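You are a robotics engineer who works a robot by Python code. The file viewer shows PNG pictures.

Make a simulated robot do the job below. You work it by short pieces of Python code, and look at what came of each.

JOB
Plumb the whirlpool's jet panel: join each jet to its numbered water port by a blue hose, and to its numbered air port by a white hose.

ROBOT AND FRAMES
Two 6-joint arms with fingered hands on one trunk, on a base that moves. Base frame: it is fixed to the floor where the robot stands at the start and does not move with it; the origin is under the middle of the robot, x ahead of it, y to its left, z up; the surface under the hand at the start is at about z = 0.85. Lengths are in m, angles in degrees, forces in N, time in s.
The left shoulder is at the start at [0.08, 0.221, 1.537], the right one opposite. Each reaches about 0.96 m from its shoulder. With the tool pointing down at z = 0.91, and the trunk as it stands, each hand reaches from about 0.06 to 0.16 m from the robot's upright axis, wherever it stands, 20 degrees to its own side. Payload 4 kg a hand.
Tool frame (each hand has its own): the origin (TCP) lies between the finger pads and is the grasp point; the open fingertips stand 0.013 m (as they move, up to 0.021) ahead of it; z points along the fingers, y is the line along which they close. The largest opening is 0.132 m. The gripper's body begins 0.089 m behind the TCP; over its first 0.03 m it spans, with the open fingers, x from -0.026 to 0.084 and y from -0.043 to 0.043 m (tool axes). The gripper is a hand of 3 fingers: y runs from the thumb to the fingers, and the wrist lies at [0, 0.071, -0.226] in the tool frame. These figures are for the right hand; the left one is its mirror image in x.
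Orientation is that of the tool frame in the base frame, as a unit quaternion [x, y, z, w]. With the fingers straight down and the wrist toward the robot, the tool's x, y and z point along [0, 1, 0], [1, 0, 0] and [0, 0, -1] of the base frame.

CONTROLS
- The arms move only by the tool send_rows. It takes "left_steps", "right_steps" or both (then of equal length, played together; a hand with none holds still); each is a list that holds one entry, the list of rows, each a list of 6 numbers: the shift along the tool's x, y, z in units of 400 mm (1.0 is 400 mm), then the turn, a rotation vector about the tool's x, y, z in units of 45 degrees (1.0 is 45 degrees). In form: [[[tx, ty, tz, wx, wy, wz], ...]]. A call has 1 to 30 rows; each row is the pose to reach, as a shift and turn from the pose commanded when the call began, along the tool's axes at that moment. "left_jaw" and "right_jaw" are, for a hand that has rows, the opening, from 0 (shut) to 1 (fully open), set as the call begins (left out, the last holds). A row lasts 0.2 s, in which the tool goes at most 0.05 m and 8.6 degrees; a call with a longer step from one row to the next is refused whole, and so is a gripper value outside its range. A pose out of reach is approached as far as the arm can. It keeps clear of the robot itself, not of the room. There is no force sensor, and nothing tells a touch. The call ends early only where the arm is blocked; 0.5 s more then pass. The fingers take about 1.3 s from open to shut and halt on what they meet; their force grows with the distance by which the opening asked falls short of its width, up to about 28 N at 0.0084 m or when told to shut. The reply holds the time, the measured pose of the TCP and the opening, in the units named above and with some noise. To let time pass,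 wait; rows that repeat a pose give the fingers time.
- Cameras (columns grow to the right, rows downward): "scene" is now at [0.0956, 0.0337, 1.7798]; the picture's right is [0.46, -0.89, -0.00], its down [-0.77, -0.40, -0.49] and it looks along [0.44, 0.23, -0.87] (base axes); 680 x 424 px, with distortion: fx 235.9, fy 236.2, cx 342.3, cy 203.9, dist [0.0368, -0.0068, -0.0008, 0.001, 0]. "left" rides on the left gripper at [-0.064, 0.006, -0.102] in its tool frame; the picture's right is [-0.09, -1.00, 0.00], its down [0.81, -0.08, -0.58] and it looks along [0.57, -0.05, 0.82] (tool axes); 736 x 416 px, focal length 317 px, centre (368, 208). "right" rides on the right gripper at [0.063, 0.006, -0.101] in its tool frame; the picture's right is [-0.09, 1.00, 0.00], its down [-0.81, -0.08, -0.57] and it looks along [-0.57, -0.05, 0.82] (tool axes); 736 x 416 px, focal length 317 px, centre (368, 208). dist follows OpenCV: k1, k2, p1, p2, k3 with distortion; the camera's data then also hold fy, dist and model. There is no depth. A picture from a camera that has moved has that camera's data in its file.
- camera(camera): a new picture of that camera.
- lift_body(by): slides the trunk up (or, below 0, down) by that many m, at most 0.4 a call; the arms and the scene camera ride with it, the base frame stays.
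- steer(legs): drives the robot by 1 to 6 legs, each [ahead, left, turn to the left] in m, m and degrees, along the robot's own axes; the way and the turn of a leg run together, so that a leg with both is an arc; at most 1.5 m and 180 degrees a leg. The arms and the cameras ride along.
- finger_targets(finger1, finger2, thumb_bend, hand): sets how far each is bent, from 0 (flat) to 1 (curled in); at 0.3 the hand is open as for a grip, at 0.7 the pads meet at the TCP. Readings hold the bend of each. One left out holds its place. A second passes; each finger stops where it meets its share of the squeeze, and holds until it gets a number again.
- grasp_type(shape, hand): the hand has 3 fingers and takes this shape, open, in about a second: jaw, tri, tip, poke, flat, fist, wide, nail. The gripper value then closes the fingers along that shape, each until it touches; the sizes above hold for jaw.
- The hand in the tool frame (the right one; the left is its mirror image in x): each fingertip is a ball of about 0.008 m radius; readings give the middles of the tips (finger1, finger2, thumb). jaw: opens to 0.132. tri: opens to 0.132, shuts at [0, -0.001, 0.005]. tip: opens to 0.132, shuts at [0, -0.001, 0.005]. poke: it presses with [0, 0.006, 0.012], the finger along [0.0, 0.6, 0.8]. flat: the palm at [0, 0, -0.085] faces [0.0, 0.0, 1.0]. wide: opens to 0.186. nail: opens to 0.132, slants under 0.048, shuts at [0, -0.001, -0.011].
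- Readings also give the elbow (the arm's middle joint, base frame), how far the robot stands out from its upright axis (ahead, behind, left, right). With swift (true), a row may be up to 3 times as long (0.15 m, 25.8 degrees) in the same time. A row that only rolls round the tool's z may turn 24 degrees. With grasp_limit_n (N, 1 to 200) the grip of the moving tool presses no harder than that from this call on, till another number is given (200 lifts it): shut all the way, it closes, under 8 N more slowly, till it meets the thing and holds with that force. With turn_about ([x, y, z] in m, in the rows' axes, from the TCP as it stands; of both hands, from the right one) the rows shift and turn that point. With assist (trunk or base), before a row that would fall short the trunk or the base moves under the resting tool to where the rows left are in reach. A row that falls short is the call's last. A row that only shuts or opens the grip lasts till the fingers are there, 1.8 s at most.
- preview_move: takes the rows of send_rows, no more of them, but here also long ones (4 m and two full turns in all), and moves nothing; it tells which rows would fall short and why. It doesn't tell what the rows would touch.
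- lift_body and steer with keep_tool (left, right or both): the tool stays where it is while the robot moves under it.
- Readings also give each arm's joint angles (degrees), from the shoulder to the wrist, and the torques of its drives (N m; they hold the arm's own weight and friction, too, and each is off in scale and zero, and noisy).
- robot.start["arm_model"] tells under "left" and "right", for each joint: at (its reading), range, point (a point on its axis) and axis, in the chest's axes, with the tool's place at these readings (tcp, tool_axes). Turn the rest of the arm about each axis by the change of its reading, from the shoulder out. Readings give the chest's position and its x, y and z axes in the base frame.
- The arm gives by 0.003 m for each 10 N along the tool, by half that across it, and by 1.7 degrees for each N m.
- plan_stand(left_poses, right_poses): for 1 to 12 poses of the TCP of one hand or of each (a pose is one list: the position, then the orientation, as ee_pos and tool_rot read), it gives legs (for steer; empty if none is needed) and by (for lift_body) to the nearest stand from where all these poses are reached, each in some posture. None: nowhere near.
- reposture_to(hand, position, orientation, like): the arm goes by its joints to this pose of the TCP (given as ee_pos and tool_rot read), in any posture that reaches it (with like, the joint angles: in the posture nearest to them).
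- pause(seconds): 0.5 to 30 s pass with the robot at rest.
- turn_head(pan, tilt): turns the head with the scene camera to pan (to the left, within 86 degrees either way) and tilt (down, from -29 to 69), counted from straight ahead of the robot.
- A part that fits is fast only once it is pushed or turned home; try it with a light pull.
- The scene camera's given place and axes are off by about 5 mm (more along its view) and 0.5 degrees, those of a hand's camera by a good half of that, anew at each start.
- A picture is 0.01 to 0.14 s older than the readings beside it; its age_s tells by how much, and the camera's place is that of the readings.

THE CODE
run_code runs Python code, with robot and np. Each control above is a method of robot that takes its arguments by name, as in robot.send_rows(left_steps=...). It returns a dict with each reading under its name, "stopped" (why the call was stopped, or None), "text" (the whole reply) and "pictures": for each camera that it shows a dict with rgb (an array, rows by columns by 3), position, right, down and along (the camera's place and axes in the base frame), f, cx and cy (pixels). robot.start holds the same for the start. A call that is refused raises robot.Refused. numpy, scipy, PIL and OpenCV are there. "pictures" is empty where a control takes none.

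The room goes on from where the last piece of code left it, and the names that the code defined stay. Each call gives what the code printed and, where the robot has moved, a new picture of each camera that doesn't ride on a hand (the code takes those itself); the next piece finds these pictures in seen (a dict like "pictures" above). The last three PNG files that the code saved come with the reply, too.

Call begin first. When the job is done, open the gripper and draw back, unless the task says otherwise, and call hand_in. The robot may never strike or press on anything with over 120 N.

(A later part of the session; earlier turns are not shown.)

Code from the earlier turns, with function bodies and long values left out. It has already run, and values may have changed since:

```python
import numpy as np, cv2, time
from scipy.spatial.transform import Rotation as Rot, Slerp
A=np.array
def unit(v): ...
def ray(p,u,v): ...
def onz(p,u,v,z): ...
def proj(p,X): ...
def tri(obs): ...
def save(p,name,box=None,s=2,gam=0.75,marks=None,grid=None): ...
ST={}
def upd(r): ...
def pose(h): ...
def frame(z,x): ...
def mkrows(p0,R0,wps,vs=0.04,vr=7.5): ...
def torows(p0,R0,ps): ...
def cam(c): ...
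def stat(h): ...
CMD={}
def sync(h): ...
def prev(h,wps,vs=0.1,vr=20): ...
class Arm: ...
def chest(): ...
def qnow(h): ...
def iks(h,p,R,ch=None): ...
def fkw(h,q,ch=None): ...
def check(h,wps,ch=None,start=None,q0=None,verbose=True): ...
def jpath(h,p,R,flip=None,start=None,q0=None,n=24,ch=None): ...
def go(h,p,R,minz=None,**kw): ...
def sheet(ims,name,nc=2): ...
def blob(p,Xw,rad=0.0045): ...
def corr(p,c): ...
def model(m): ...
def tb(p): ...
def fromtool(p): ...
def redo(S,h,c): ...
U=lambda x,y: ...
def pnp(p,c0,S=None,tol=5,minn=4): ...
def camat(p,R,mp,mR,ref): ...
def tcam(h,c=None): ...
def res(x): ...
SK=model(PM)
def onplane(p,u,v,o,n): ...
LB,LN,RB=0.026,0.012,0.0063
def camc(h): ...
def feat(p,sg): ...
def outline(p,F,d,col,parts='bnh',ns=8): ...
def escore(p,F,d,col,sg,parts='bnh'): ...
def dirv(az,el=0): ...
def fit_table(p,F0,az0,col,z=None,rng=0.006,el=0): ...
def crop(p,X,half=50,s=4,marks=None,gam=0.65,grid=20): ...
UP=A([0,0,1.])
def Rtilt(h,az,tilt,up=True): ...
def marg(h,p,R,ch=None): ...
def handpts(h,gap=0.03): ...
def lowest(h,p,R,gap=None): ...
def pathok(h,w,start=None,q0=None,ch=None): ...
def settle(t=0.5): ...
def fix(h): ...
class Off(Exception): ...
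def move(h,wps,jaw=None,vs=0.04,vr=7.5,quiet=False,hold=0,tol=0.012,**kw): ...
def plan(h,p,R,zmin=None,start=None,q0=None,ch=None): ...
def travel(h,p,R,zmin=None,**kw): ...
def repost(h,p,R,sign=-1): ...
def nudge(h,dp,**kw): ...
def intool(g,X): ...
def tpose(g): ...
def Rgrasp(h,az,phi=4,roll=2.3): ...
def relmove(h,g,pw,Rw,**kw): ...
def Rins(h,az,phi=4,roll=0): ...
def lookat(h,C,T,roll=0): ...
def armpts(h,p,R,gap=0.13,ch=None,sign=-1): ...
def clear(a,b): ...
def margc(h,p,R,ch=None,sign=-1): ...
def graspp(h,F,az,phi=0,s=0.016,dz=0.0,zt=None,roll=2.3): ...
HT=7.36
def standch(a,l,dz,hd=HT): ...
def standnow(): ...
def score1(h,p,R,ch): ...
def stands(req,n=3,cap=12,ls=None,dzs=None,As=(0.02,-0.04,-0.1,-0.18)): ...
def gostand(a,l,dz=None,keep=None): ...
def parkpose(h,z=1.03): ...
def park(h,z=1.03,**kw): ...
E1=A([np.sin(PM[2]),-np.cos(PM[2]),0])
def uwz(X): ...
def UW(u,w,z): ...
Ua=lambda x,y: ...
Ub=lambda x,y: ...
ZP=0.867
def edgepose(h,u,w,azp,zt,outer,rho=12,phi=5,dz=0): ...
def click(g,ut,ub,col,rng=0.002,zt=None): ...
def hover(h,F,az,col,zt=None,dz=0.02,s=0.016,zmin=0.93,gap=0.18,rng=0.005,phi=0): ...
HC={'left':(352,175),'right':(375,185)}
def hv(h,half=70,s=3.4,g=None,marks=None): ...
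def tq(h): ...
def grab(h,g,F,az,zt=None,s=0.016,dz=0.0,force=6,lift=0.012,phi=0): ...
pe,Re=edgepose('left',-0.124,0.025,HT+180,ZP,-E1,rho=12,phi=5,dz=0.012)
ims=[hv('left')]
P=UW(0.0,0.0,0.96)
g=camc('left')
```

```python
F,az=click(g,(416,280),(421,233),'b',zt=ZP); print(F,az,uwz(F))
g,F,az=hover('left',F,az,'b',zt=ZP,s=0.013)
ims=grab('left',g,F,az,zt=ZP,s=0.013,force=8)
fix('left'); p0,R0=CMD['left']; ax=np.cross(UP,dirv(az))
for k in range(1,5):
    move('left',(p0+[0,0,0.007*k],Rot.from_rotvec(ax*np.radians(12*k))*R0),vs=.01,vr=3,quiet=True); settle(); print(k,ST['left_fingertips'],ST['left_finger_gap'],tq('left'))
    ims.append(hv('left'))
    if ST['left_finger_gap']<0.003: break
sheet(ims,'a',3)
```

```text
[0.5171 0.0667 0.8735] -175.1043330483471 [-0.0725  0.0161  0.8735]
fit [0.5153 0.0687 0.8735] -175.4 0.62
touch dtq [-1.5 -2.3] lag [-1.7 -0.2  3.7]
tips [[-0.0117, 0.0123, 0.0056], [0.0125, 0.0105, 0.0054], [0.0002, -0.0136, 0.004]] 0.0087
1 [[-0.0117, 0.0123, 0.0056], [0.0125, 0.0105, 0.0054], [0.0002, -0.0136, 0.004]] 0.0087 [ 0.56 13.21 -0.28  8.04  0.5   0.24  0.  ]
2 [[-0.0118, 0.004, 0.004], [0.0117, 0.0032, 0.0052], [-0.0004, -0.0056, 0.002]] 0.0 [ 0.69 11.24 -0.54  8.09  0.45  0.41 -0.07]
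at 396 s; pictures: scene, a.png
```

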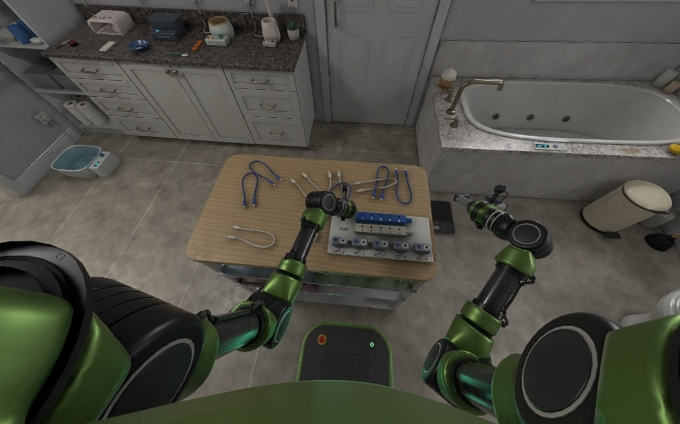

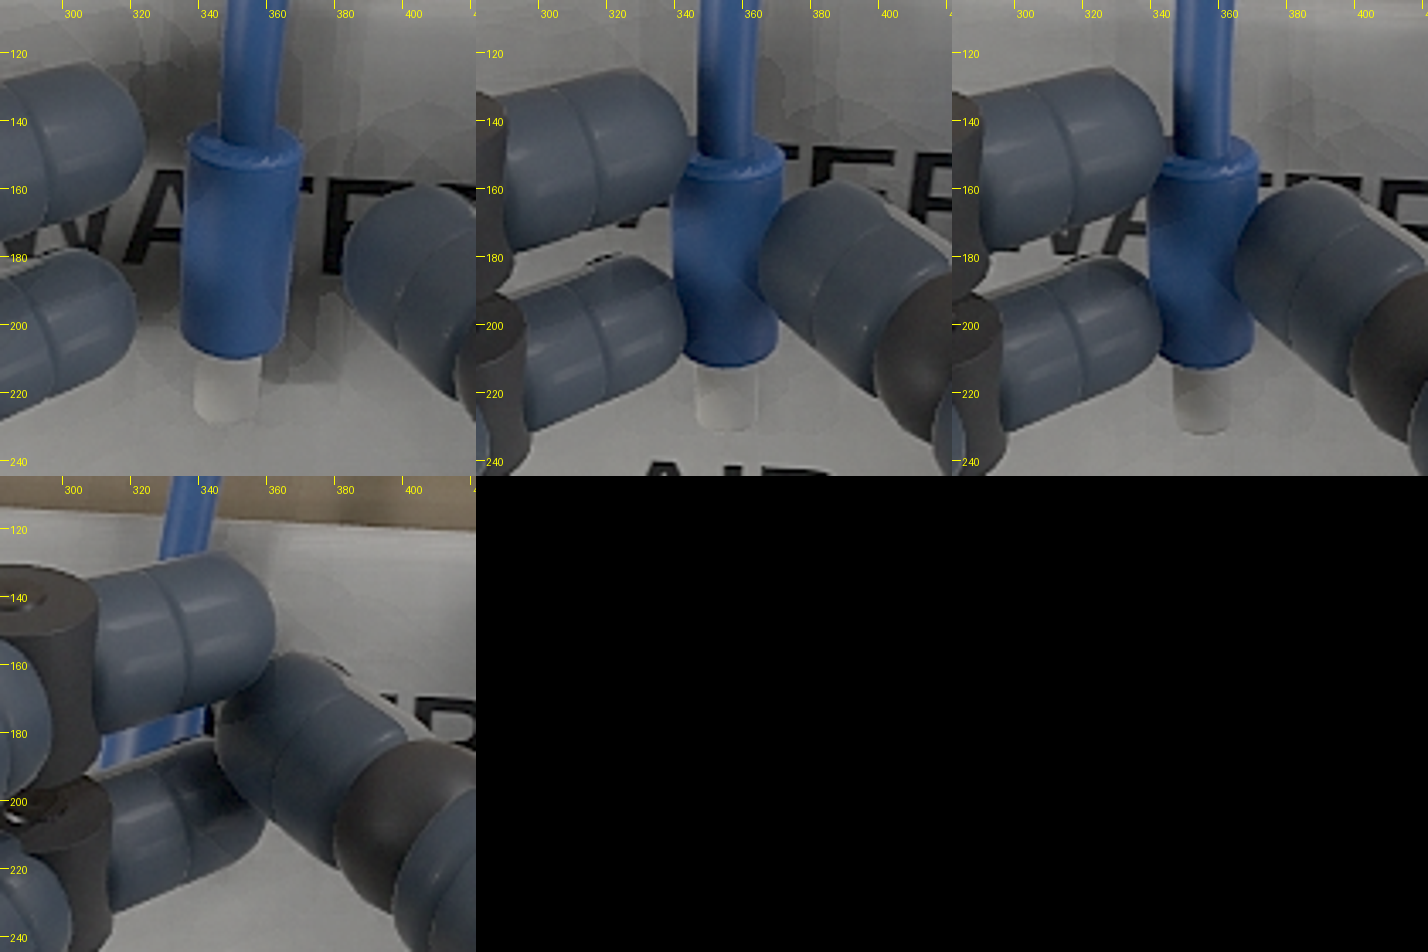

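```python
def viewsearch(h,T,azs,els,Ds,other=None,zlow=0.885,n=5,rolls=range(-180,180,15),minclear=0.03):
    o='left' if h=='right' else 'right'; Ot=other if other is not None else armpts(o,*CMD[o],0.04); cand=[]; q0=qnow(h)
    for azv in azs:
      for el in els:
        for D in Ds:
          for roll in rolls:
            p,R=lookat(h,A(T)-dirv(azv,-el)*D,T,roll); m=score1(h,p,R,chest())
            if m>3 and lowest(h,p,R,0.13)>zlow:
                cl=clear(Ot,armpts(h,p,R))
                q=[q for q,_ in iks(h,p,R) if q[4]<0][0]
                if cl>minclear: cand.append((min(m,15)+min(cl,.06)*100-np.abs(q-q0).max()/40-abs(azv-azs[0])/8-abs(el-els[0])/4,azv,el,D,roll,round(m),round(cl,3),p,R))
    cand.sort(key=lambda t:-t[0]); print([c[1:7] for c in cand[:n]]); return cand
move('left',CMD['left'],jaw=0.25,hold=1,quiet=True,grasp_limit_n=200)
p,R=graspp('left',F,az,dz=0.035,zt=ZP); travel('left',p,R,quiet=True); settle()
g=camc('left'); save(g,'a',s=1.5,grid=50)
T=UW(-0.07,-0.03,0.89)
cand=viewsearch('right',T,[97,85,75],[20,30],[0.3],zlow=0.925)
```

```text
[(97, 30, 0.3, -150, 19, np.float64(0.071)), (85, 30, 0.3, -150, 32, np.float64(0.071)), (85, 30, 0.3, -165, 23, np.float64(0.076)), (75, 30, 0.3, -150, 32, np.float64(0.07)), (75, 30, 0.3, -165, 29, np.float64(0.079))]
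at 399 s; pictures: scene, a.png
```

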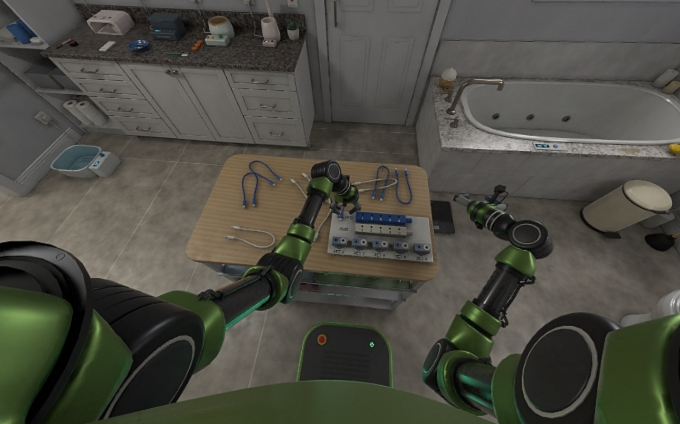

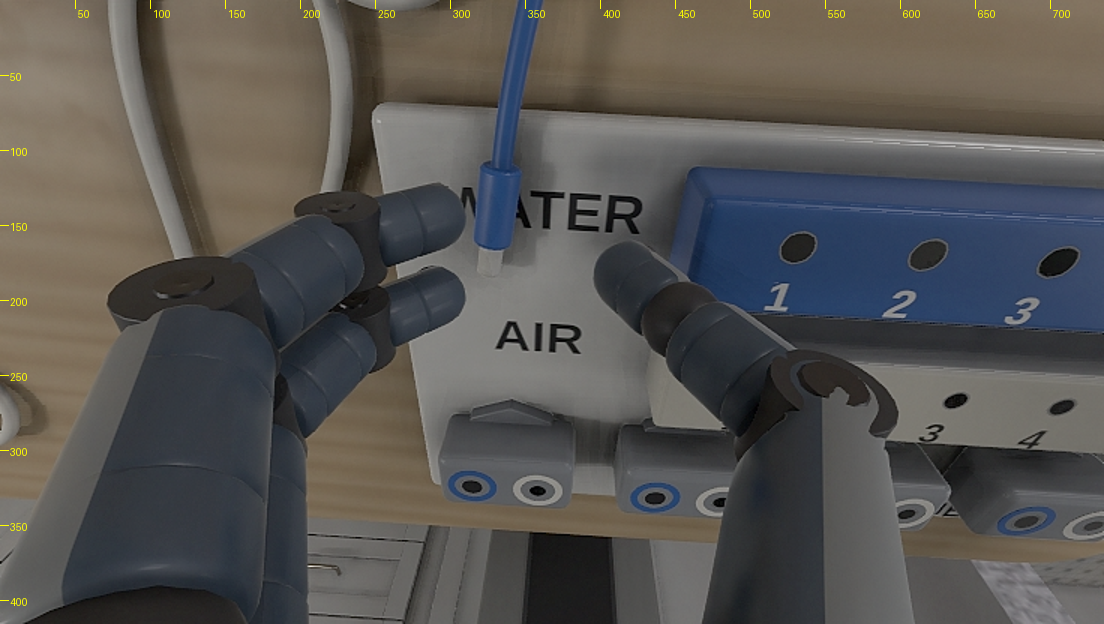

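```python
travel('right',*cand[1][7:],zmin=0.96,quiet=True)
F,az=click(g,(326,182),(334,113),'b',zt=ZP); print(F,az,uwz(F))
g,F,az=hover('left',F,az,'b',zt=ZP,s=0.015,zmin=0.88)
ims=grab('left',g,F,az,zt=ZP,s=0.015,force=8)
fix('left'); p0,R0=CMD['left']; ax=np.cross(UP,dirv(az)); GL=[camc('left')]; GR=[camc('right')]
for k in range(1,21):
    move('left',(p0+[0,0,0.0015*k],Rot.from_rotvec(ax*np.radians(3*k))*R0),vs=.01,vr=3,quiet=True,hold=1); print(3*k,ST['time'],[t[1] for t in ST['left_fingertips']],ST['left_finger_gap'])
    GL.append(camc('left')); GR.append(camc('right'))
    if ST['left_finger_gap']<0.003: break
idx=[0,max(0,len(GL)-3),len(GL)-2,len(GL)-1]
sheet([hv('left',60,3,g=GL[i]) for i in idx],'a',4)
sheet([save(GR[i],None,s=1).rotate(180) for i in idx],'b',2)
```

```text
[0.5169 0.0841 0.8735] -180.25205159032123 [-0.0898  0.0141  0.8735]
fit [0.5172 0.0835 0.8735] -180.4 0.61
touch dtq [-0.7 -1.1] lag [-1.3 -0.   0.7]
tips [[-0.0118, 0.0118, 0.0046], [0.0119, 0.0112, 0.0049], [-0.0004, -0.0138, 0.0041]] 0.0095
3 416.0 [0.0118, 0.0112, -0.0138] 0.0095
6 416.6 [0.0118, 0.0112, -0.0138] 0.0095
9 417.9 [0.0118, 0.0112, -0.0138] 0.0096
12 420.0 [0.0117, 0.0112, -0.0138] 0.0096
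15 421.8 [0.0032, 0.0029, -0.0053] 0.0001
at 422 s; pictures: scene, a.png, b.png
```

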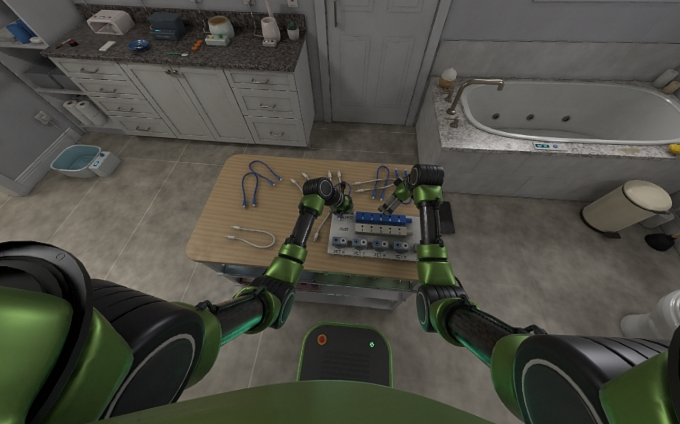

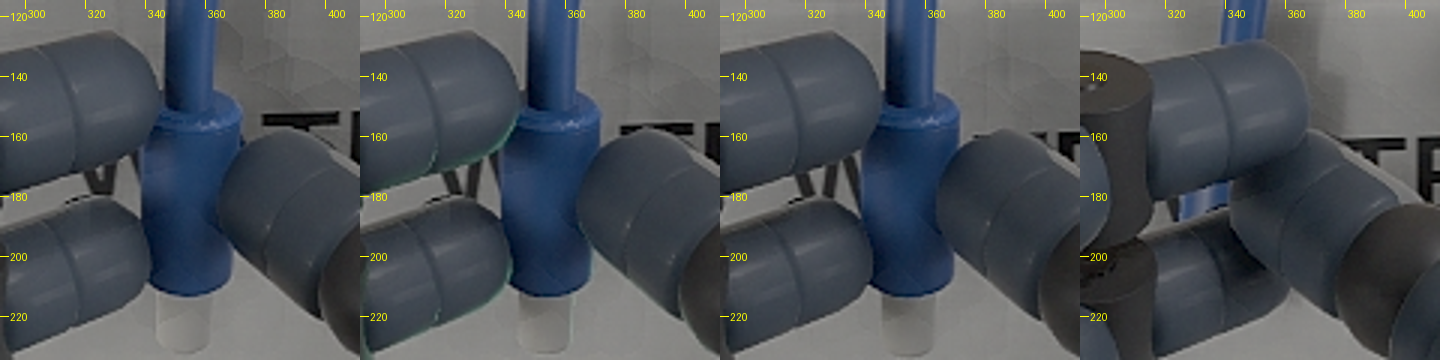

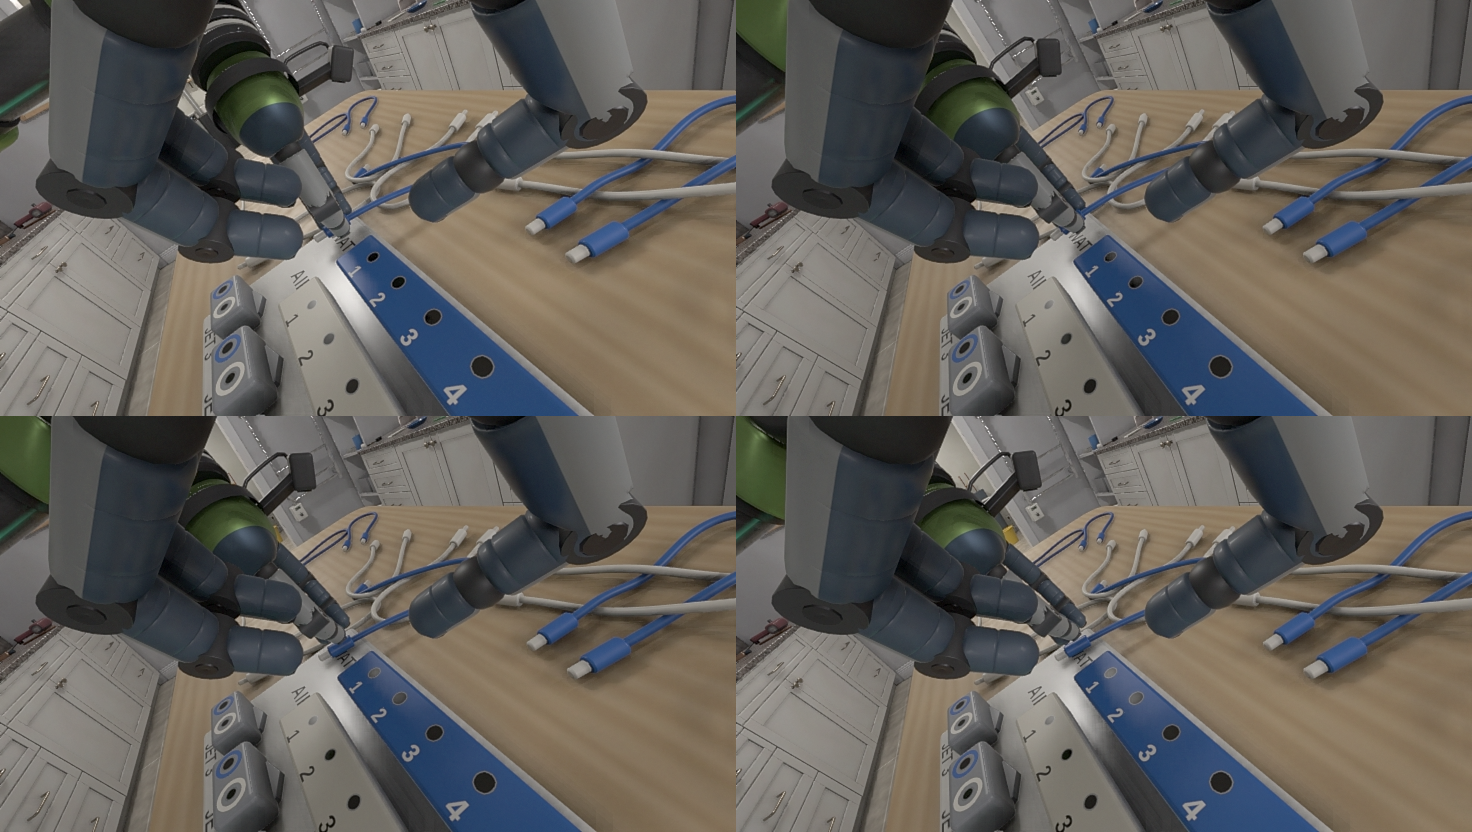

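```python
move('left',CMD['left'],jaw=0.25,hold=1,quiet=True,grasp_limit_n=200)
p,R=graspp('left',F,az,dz=0.045,zt=ZP); travel('left',p,R,quiet=True)
upd(robot.grasp_type(shape='nail',hand='left')); move('left',CMD['left'],jaw=0.18,hold=7,quiet=True)
g,F,az=hover('left',F,az,'b',zt=ZP,s=0.016,zmin=0.88,rng=0.012,dz=0.025)
HC['left']=(350,205)
ims=[hv('left',60,3,g=g,marks=outline(g,F,dirv(az),'b')[0])]
grab('left',g,F,az,zt=ZP,s=0.016,force=6); ims.append(hv('left',60,3))
move('left',CMD['left'],jaw=0,hold=5,grasp_limit_n=14,quiet=True); settle(); print(ST['left_fingertips'])
fix('left'); p0,R0=CMD['left']; ax=np.cross(UP,dirv(az)); GL=[camc('left')]
for k in range(1,11):
    move('left',(p0+[0,0,0.005*k],Rot.from_rotvec(ax*np.radians(6*k))*R0),vs=.01,vr=3,quiet=True,hold=1); print(6*k,ST['time'],[t[1] for t in ST['left_fingertips']],ST['left_finger_gap'])
    GL.append(camc('left'))
    if ST['left_finger_gap']<0.001: break
idx=[0,len(GL)//3,len(GL)//2,max(0,len(GL)-3),len(GL)-2,len(GL)-1]
sheet(ims+[hv('left',60,3,g=GL[i]) for i in idx],'a',4)
```

```text
fit [0.5154 0.0903 0.8735] -182.3 0.62
touch dtq [-1.3 -1.5] lag [ 0.8 -0.3  2.2]
tips [[-0.0119, 0.0122, -0.0106], [0.0123, 0.0119, -0.0112], [0.0005, -0.012, -0.0122]] 0.0082
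[[-0.0119, 0.0122, -0.0106], [0.0123, 0.0119, -0.0112], [0.0004, -0.0114, -0.0134]]
6 439.1 [0.0122, 0.0119, -0.0114] 0.0078
12 440.3 [0.0122, 0.0119, -0.0114] 0.0078
18 441.1 [0.0122, 0.0119, -0.0114] 0.0078
24 442.1 [0.0122, 0.0119, -0.0114] 0.0078
30 443.1 [0.0122, 0.0119, -0.0114] 0.0078
36 444.3 [0.0122, 0.0119, -0.0114] 0.0078
42 445.4 [0.0122, 0.0119, -0.0114] 0.0077
48 447.3 [0.0071, 0.0119, -0.0089] 0.0049
54 448.2 [0.0071, 0.0119, -0.0089] 0.0048
60 449.1 [0.0071, 0.0119, -0.0089] 0.0048
at 449 s; pictures: scene, a.png
```

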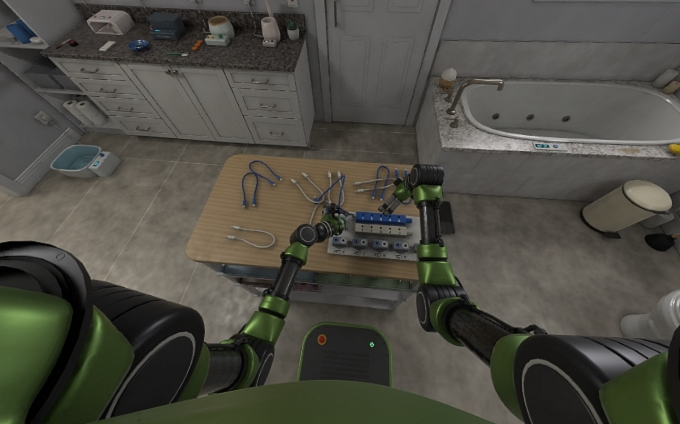

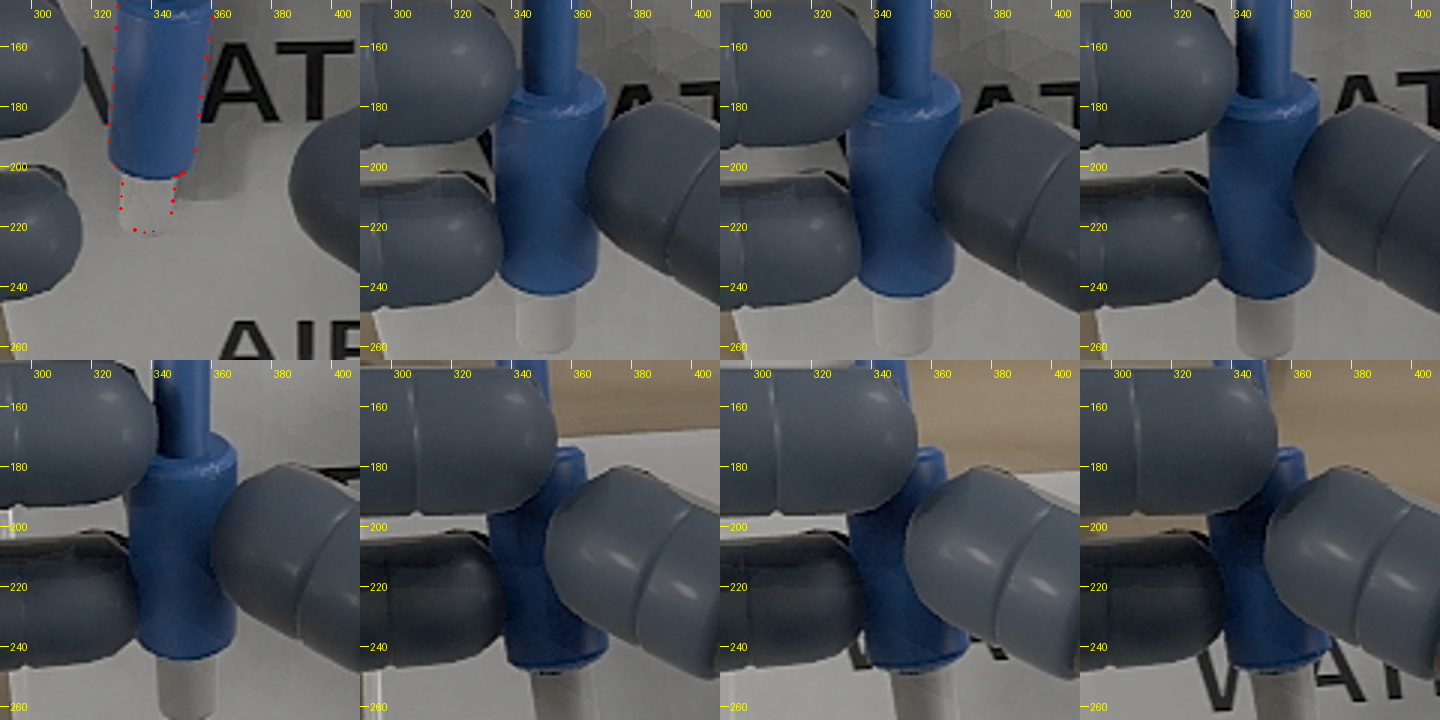

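```python
T=pose('left')[0]+[0.02,0,0]
cand=viewsearch('right',T,[97,85,75],[10,20],[0.27],zlow=0.915,rolls=[165,180,-165,-150])
travel('right',*cand[0][7:],zmin=0.93,quiet=True); settle()
g=camc('right'); save(g,None,s=2,gam=.6).rotate(180).save('a.png'); print(ST['left_fingertips'])
```

```text
[(85, 10, 0.27, -165, 17, np.float64(0.053)), (97, 20, 0.27, -150, 20, np.float64(0.066)), (85, 20, 0.27, -150, 34, np.float64(0.057)), (75, 10, 0.27, -165, 23, np.float64(0.049)), (75, 10, 0.27, 180, 18, np.float64(0.051))]
[[-0.0122, 0.0048, -0.0144], [0.0116, 0.0115, -0.0105], [0.0001, -0.0089, -0.014]]
at 452 s; pictures: scene, a.png
```

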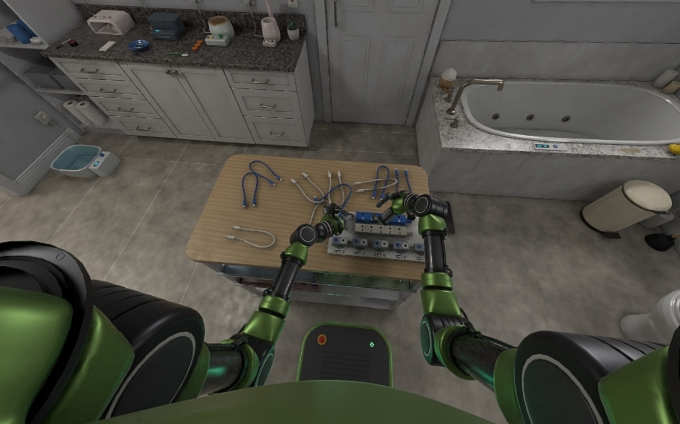

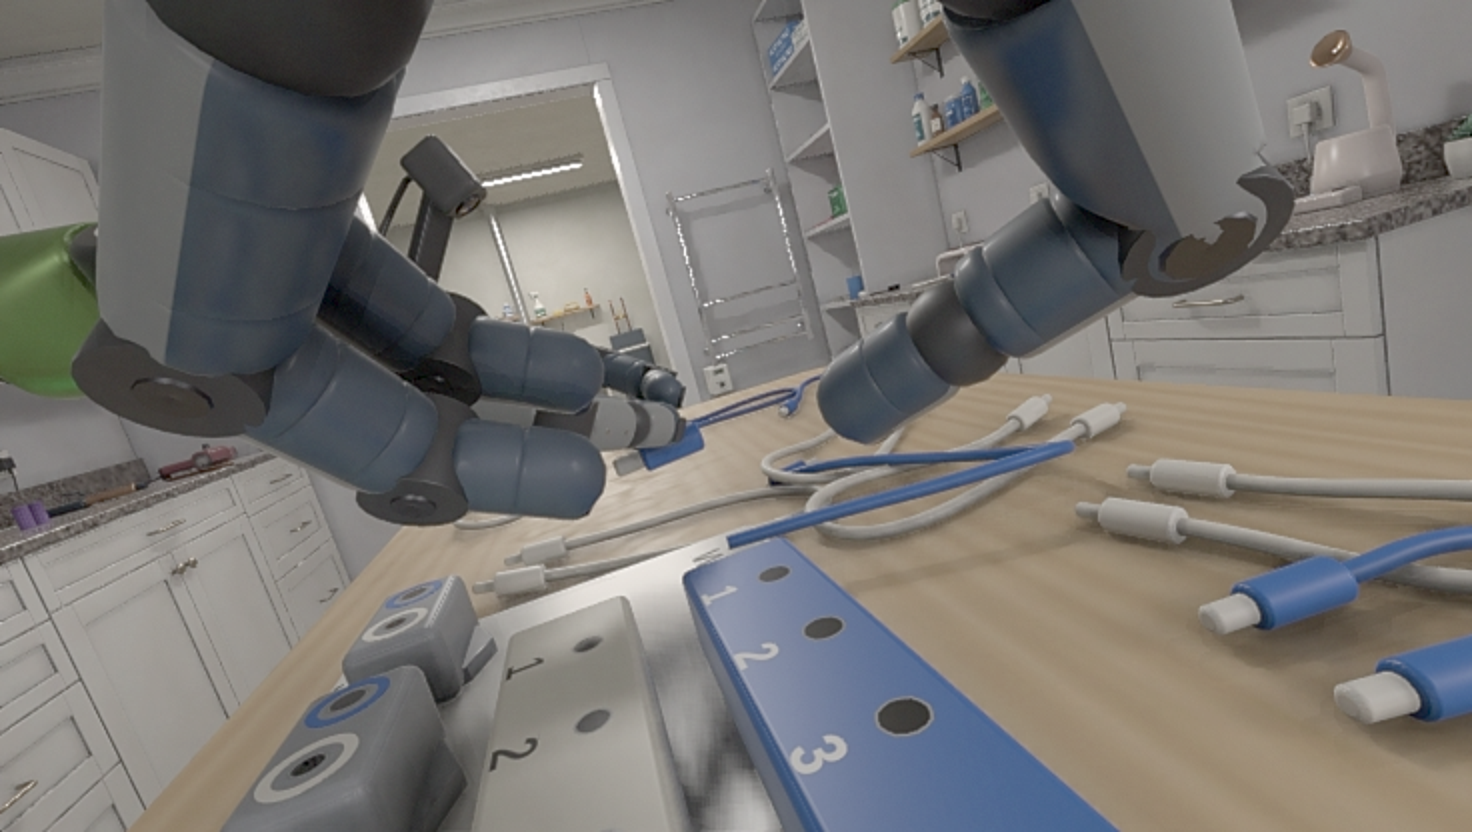

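```python
settle(); print(ST['left_fingertips'],ST['left_finger_gap'])
g=camc('right'); crop(g,(340,200),110,4,gam=.6).rotate(180).save('a.png')
save(camc('left'),'b',s=1.5,gam=.6)
```

```text
[[-0.0119, 0.0019, -0.0125], [0.012, 0.0035, -0.0133], [-0.0002, -0.003, -0.0159]] 0.0002
at 452 s; pictures: scene, a.png, b.png
```

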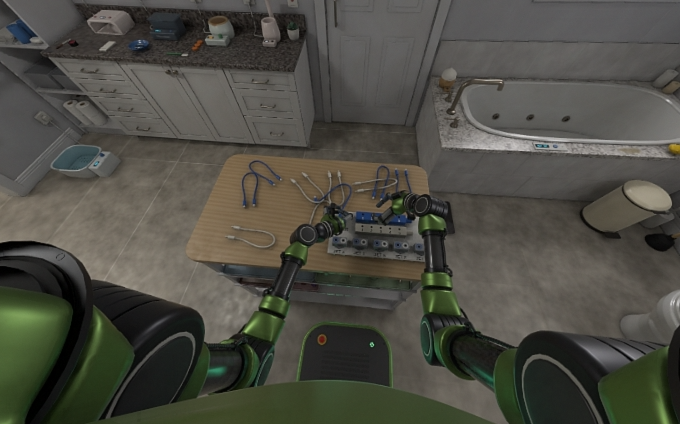

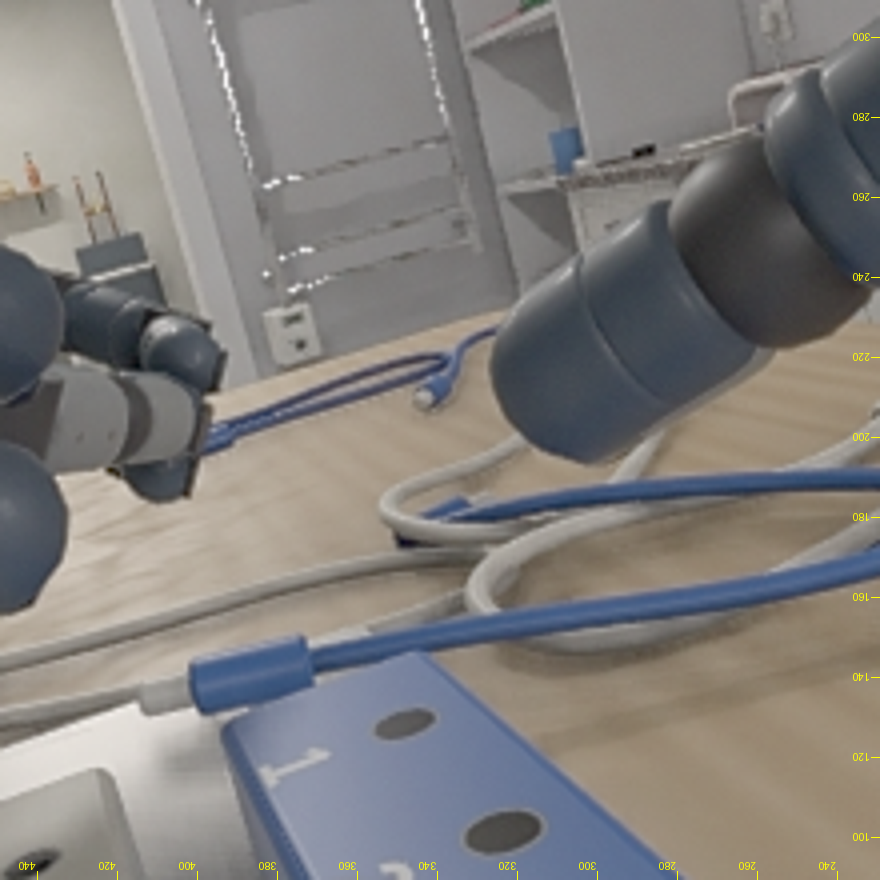

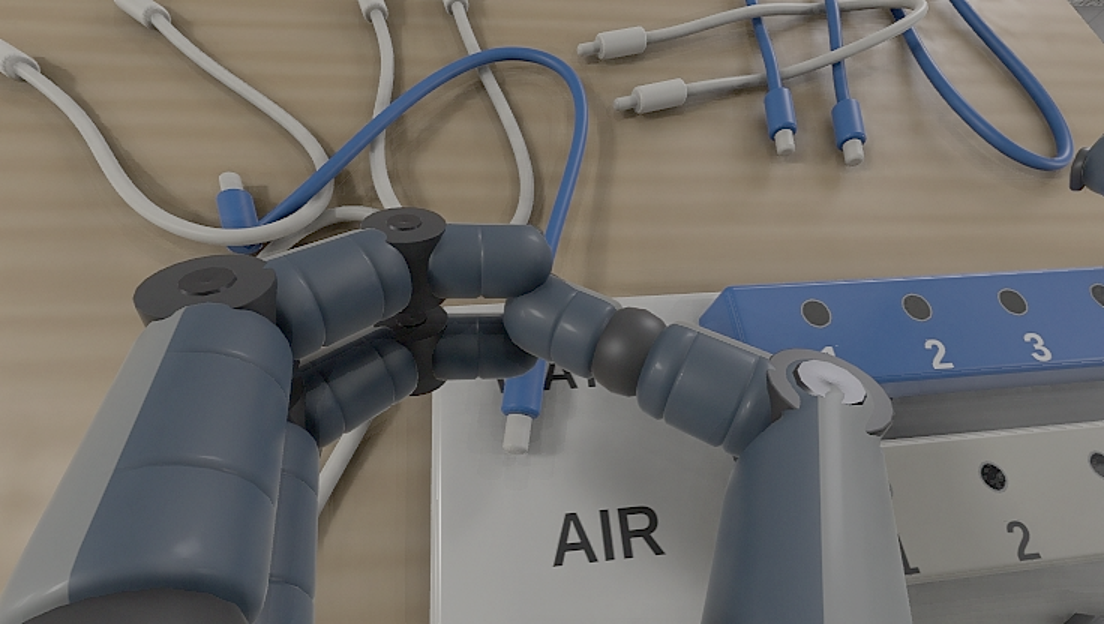

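```python
move('left',CMD['left'],jaw=0.25,hold=1,quiet=True,grasp_limit_n=200)
travel('right',CMD['right'][0]+[0,-0.15,0.08],CMD['right'][1],quiet=True); park('right',1.03,zmin=0.96)
travel('left',[0.64,0.1,0.98],Rtilt('left',HT,35),zmin=0.93,quiet=True,jaw=1); settle()
g=camc('left'); save(g,'a',s=2,gam=0.65,grid=50)
```

```text
at 467 s; pictures: scene, a.png
```

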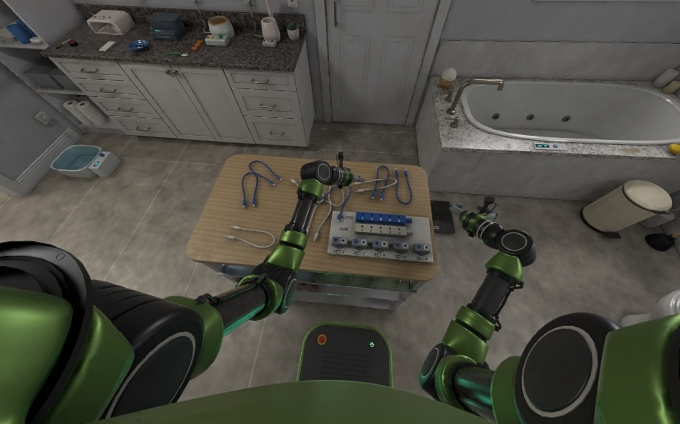

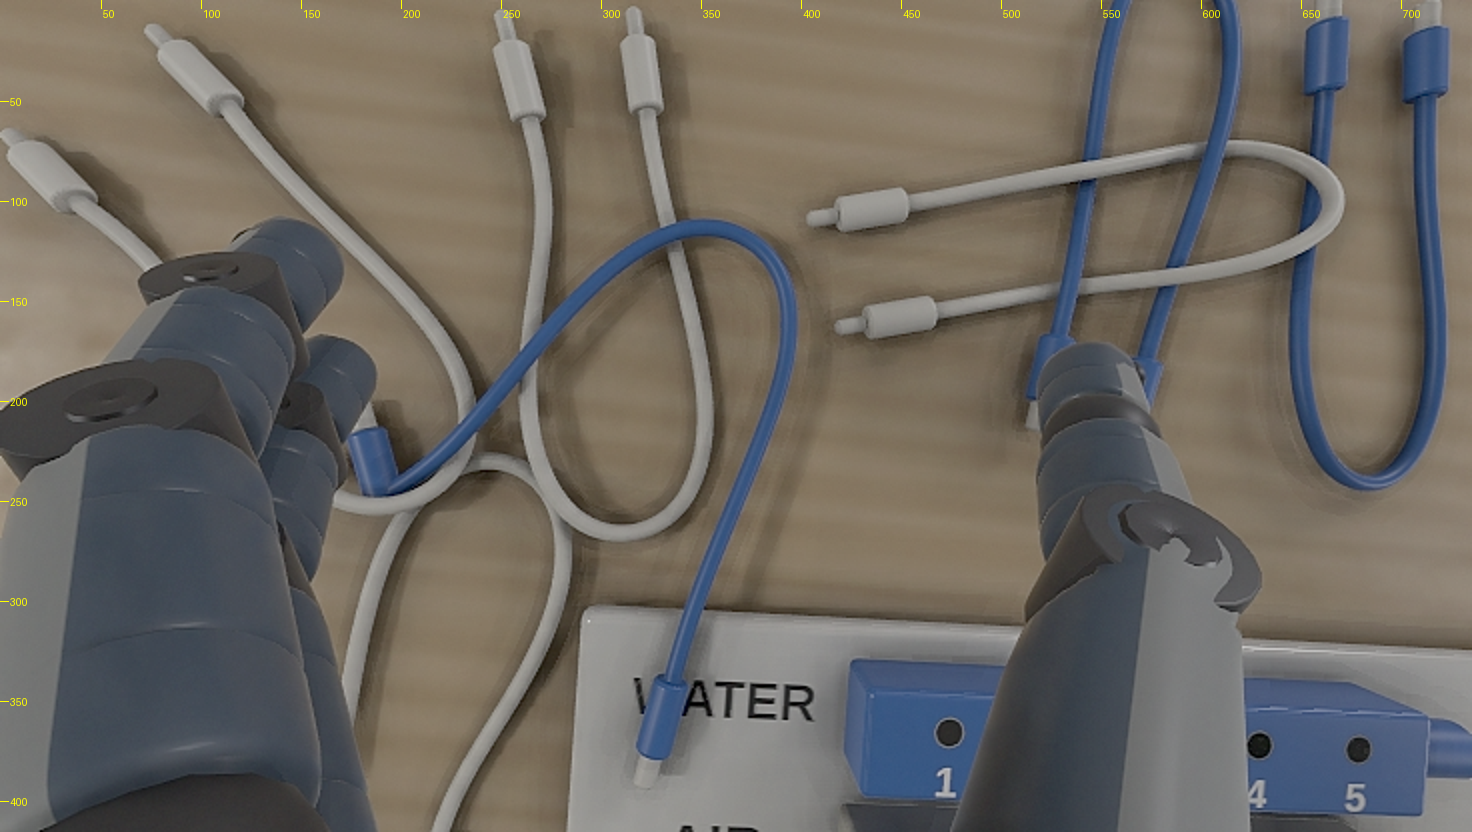

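```python
def hosept(g,uv,uv2,z):
    X=onz(g,*uv,z); d=onz(g,*uv2,z)-X; return X,np.degrees(np.arctan2(d[1],d[0]))
X,az=hosept(g,(376,123),(386,132),0.860); print(X,az)
for h in('left','right'):
  for a in(az,az+180):
    p,R=graspp(h,X,a,s=0); print(h,round(a),round(score1(h,p,R,chest())),stands([(h,p,R),(h,p+[0,0,.05],R)],n=2))
```

```text
[0.697  0.0908 0.86  ] -119.8638512874794
left -120 -99 [(np.float64(11.439779163310655), 20, 0.02, np.float64(-0.05), np.float64(-0.103)), (np.float64(11.411779163310655), 14, 0.02, np.float64(-0.1), np.float64(-0.054))]
left 60 -99 []
right -120 -99 []
right 60 -99 [(np.float64(10.97332527898647), 18, 0.02, np.float64(-0.0), np.float64(-0.152)), (np.float64(10.968325278986471), 14, 0.02, np.float64(0.05), np.float64(-0.103))]
at 467 s; pictures: none, as the robot has not moved
```

```python
nudge('left',[0,0,0.06],quiet=True)
gostand(0.02,-0.05,-0.103)
p,R=graspp('left',X,az,s=0,dz=0.025); travel('left',p,R,zmin=0.92,jaw=0.13,quiet=True,hold=4); settle()
g=camc('left'); ims=[hv('left',100,2.4,g=g,marks=[proj(g,X+dirv(az)*k) for k in(-.012,0,.012)])]
sheet(ims,'a',1)
```

```text
stand [ 0.02  -0.049 -0.103  7.2  ]
at 476 s; pictures: scene, a.png
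```

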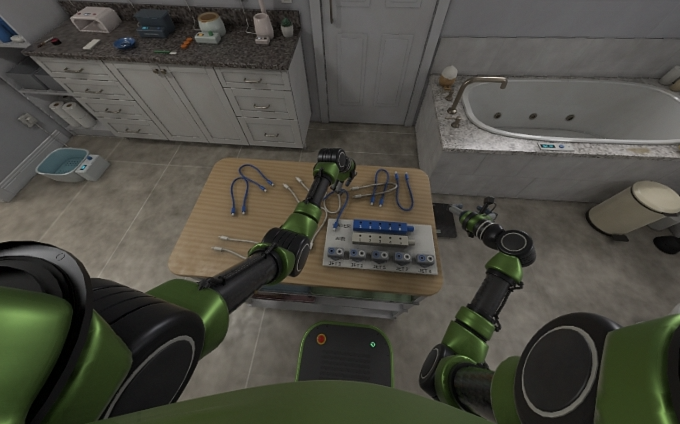

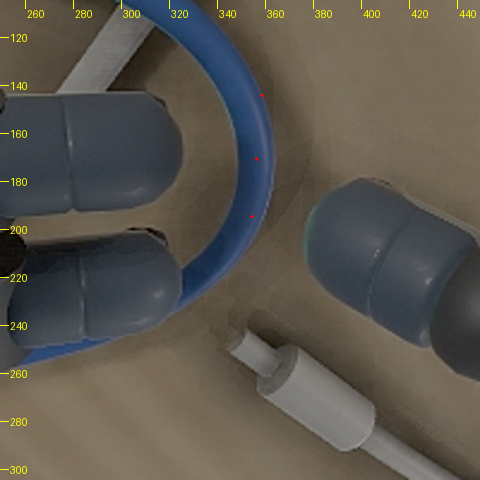

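```python
Xg=X+R.apply([0,0.002,0])
ims=grab('left',g,Xg,az,s=0,force=8,lift=0.03)
sheet(ims,'a',2)
```

```text
touch dtq [-1.6 -1.1] lag [1.1 1.  2.6]
tips [[-0.0115, 0.0122, -0.0113], [0.0123, 0.0094, -0.011], [0.0001, -0.0096, -0.0127]] 0.0038
at 483 s; pictures: scene, a.png
```

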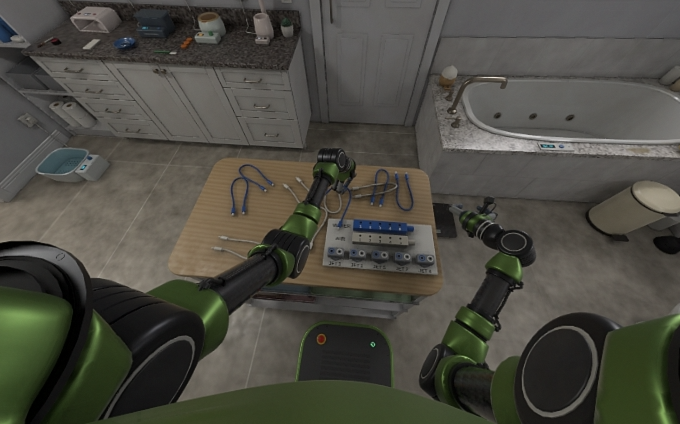

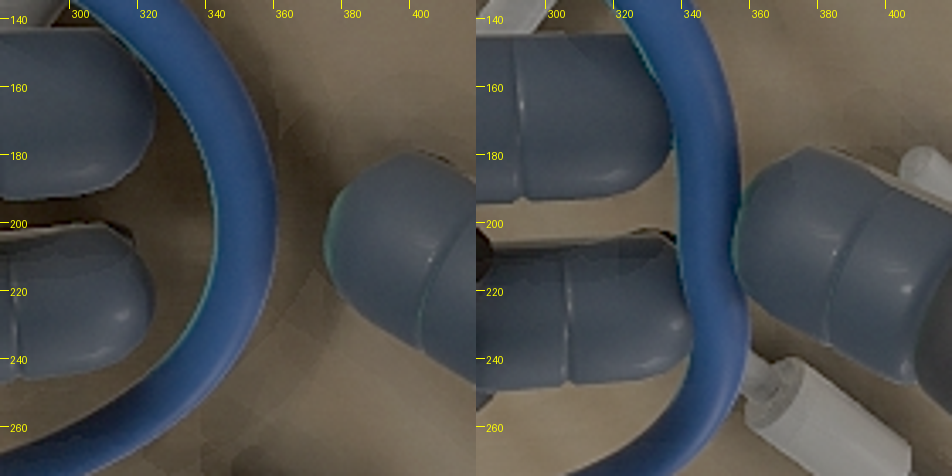

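```python
fix('left'); p0,R0=CMD['left']; stat('left')
w=[]
for k in range(1,7):
    a=np.radians(15*k); P=A([0.57,0.15,0.875])+A([p0[0]-0.57,p0[1]-0.15,0])*np.cos(a)+UP*(0.21*np.sin(a))
    w.append((P,Rot.from_rotvec(R0.apply([1,0,0])*np.radians(9*k))*R0))
print(w[-1][1].as_matrix().round(2)); print(pathok('left',w))
```

```text
left p [0.6938 0.0914 0.8768] x [-0.49 -0.87  0.  ] z [-0.04  0.02 -1.  ] gap 0.0038 q [-13.1, 30.2, 0.0, 62.5, 16.9, -58.3, 152.0] t 483.4
[[-0.49 -0.54  0.68]
 [-0.87  0.3  -0.39]
 [ 0.   -0.79 -0.62]]
(np.float64(20.747575657532252), np.float64(5.9554467167805), array([  7.829 ,  -7.6493, 122.8696,  68.5176, -48.863 , 123.0019]))
at 483 s; pictures: none, as the robot has not moved
```

```python
for i in range(3):
    move('left',w[2*i:2*i+2],vs=0.015,vr=4,quiet=True); print(ST['left_fingertips'],ST['left_finger_gap'])
settle(1)
T=A([0.57,0.15,0.98])
cand=viewsearch('right',T,[60,45,75],[20,30],[0.4],zlow=0.93,rolls=[0,-15,15])
travel('right',*cand[0][7:],zmin=0.95,quiet=True); settle()
g=camc('right'); save(g,'a',s=1.5,gam=.6); print(ST['left_fingertips'])
save(cam('scene'),'b',box=(260,120,444,244),s=5)
```

```text
[[-0.0115, 0.0122, -0.0113], [0.0123, 0.0094, -0.011], [0.0001, -0.0096, -0.0127]] 0.0035
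[[-0.0115, 0.0122, -0.0113], [0.0123, 0.0094, -0.011], [0.0, -0.0091, -0.0124]] 0.0034
[[-0.0115, 0.0122, -0.0113], [0.0123, 0.0094, -0.011], [0.0, -0.0091, -0.0124]] 0.0034
[(60, 30, 0.4, 0, 10, np.float64(0.19)), (60, 20, 0.4, 0, 7, np.float64(0.212)), (60, 20, 0.4, 15, 4, np.float64(0.206)), (60, 30, 0.4, 15, 4, np.float64(0.179)), (75, 30, 0.4, 15, 3, np.float64(0.201))]
[[-0.0115, 0.0122, -0.0113], [0.0123, 0.0094, -0.011], [0.0, -0.0091, -0.0124]]
at 495 s; pictures: scene, a.png, b.png
```

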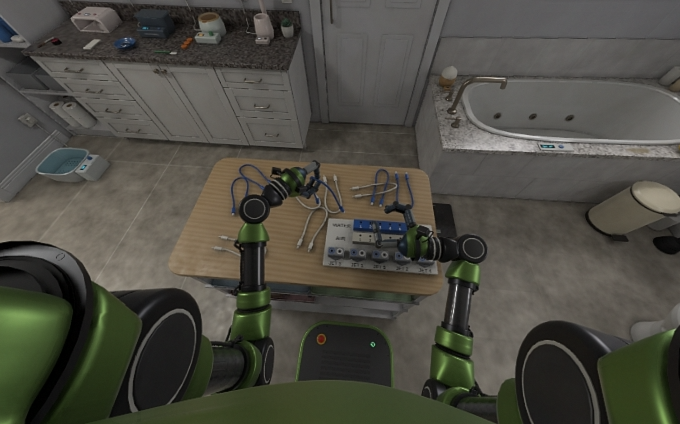

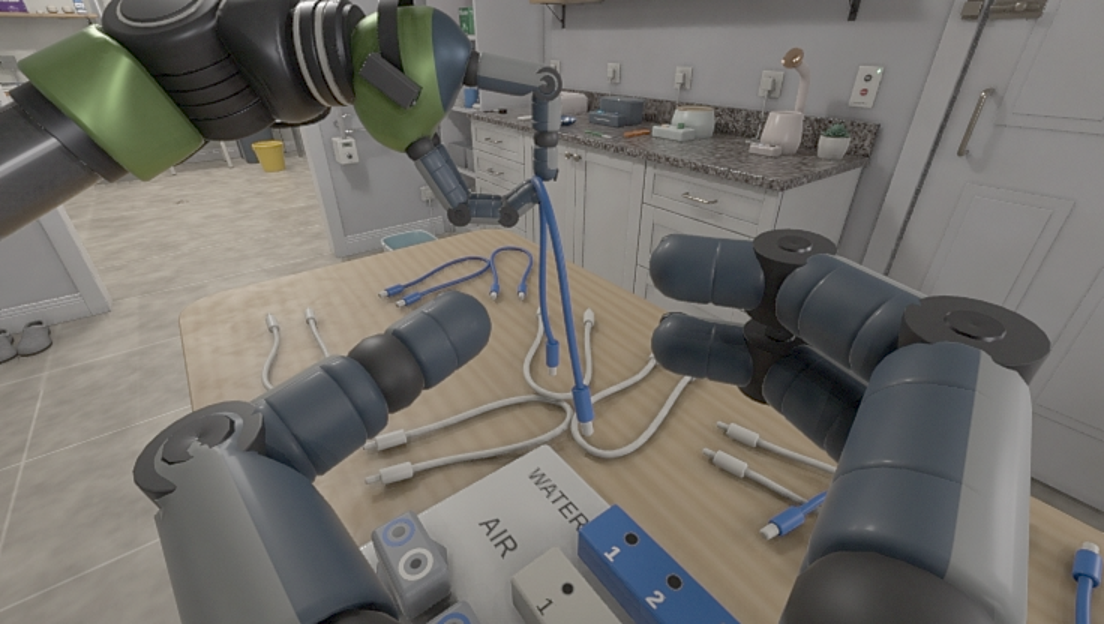

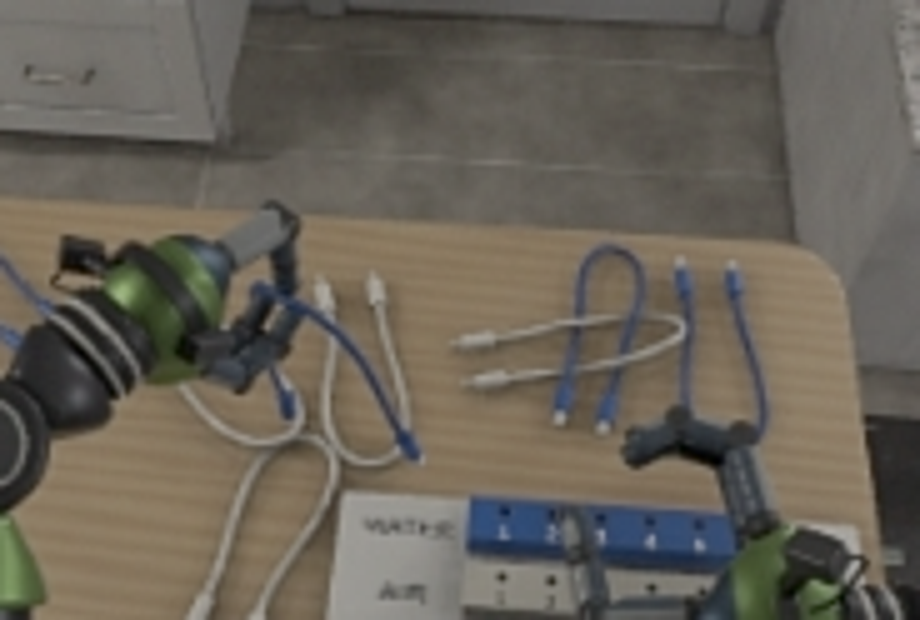

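```python
s=cam('scene')
Us=lambda x,y:(260+x/5-.5,120+y/5-.5)
for n,a,b in(('tipA',(588,432),(419,462)),('backA',(580,388),(402,435)),('tipB',(553,375),(292,420)),('backB',(551,342),(283,392))):
    X,e=tri([(g,a[0]/1.5,a[1]/1.5),(s,*Us(*b))]); print(n,X,np.round(e,1).tolist()); globals()[n]=X
stat('left')
BETA=25
def sx(h): return 1 if h=='right' else -1
def Rgroove(h,d,az,beta=None):
    """plug tip direction d; the hand and its camera lie toward azimuth az from the plug"""
    b=np.radians(BETA if beta is None else beta); d=unit(d); e=dirv(az); e=unit(e-d*(e@d))
    z=d*np.cos(b)-e*np.sin(b); xc=d*np.sin(b)+e*np.cos(b)
    return frame(z,sx(h)*xc)
GM=A([0,0.002,0.0047])
def groovep(h,F,d,az,s=0.016,beta=None):
    R=Rgroove(h,d,az,beta); return A(F)-unit(d)*s-R.apply(GM),R
dA=unit(tipA-backA); FA=tipA-dA*LN; print(dA)
L=armpts('left',*CMD['left'],0.01)
print('az   ',''.join('%5d'%a for a in range(-180,180,15)))
print('A    ',''.join('%5d'%score1('right',*groovep('right',FA,dA,a),chest()) for a in range(-180,180,15)))
print('clear',''.join('%5d'%(1000*clear(L,armpts('right',*groovep('right',FA,dA,a),0.04))) for a in range(-180,180,15)))
for h in('right','left'):
  for k in('W1','W5','J3b','J4w'):
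    print(h[0],'%3s'%k,''.join('%5d'%score1(h,*groovep(h,SK[k],-UP,a),chest()) for a in range(-180,180,15)))
```

```text
tipA [0.5477 0.0587 0.9329] [[-0.3, 0.2], [0.0, -0.1]]
backA [0.5483 0.0714 0.9648] [[-0.0, 0.0], [0.0, -0.0]]
tipB [0.5815 0.1671 0.9005] [[0.0, -0.0], [-0.0, -0.0]]
backB [0.5824 0.1713 0.9363] [[0.4, -0.3], [-0.1, 0.2]]
left p [0.5705 0.1508 1.0856] x [-0.5  -0.87  0.  ] z [ 0.68 -0.39 -0.62] gap 0.0034 q [7.5, -8.2, 0.0, 123.3, 68.7, -48.5, 122.7] t 494.6
[-0.0168 -0.3689 -0.9293]
az     -180 -165 -150 -135 -120 -105  -90  -75  -60  -45  -30  -15    0   15   30   45   60   75   90  105  120  135  150  165
A        -9   -1    3    5    7   11   15   15    0   -3    8   18   14   10  -99  -99  -99  -99  -99  -99  -99  -99  -20  -16
clear   -54  -50  -34  -12   13   37   39   34   27   20   13    4   -3  -11  -16  -18  -27  -30  -38  -37  -45  -49  -59  -45
r  W1     1   12   14   18   23   23   25    5   -4    9   22   22   14    7    0   -5  -11  -16  -20  -23  -23  -21  -15   -8
r  W5    12   21   18   17   17   19    2   -1   11   23   18   10    3   -4  -11  -17  -22  -26  -28  -27  -23  -17   -9    0
r J3b   -12   -8   -7   -5   -1    3    8   13    8   -7    7   19   21   13    5   -2   -9  -15  -21  -26  -28  -29  -26  -20
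r J4w     3    0   -1   -1    0   -3    3   14   18   12    4   -3  -11  -18  -25  -30  -35  -36  -35  -30  -23  -14   -4    7
l  W1     8    0   -9  -16  -20  -21  -20  -16  -11   -6   -1    4   11   18   26   19    6   -6   11   27   22   18   14   10
l  W5    -2   -2   -4   -3  -99  -99  -99  -99  -99  -99  -99  -99    3   18   20   10   -6    9   14   10    6    3    0   -1
l J3b     7   -4  -14  -23  -30  -34  -35  -33  -29  -23  -16   -9   -1    6   14   22   12    0    0    4    2    2    4    7
l J4w   -17  -17  -15  -99  -99  -99  -99  -99  -99  -99  -99    4    5    5    5   -6    2    0   -4   -8  -12  -14  -16  -17
at 495 s; pictures: none, as the robot has not moved
```

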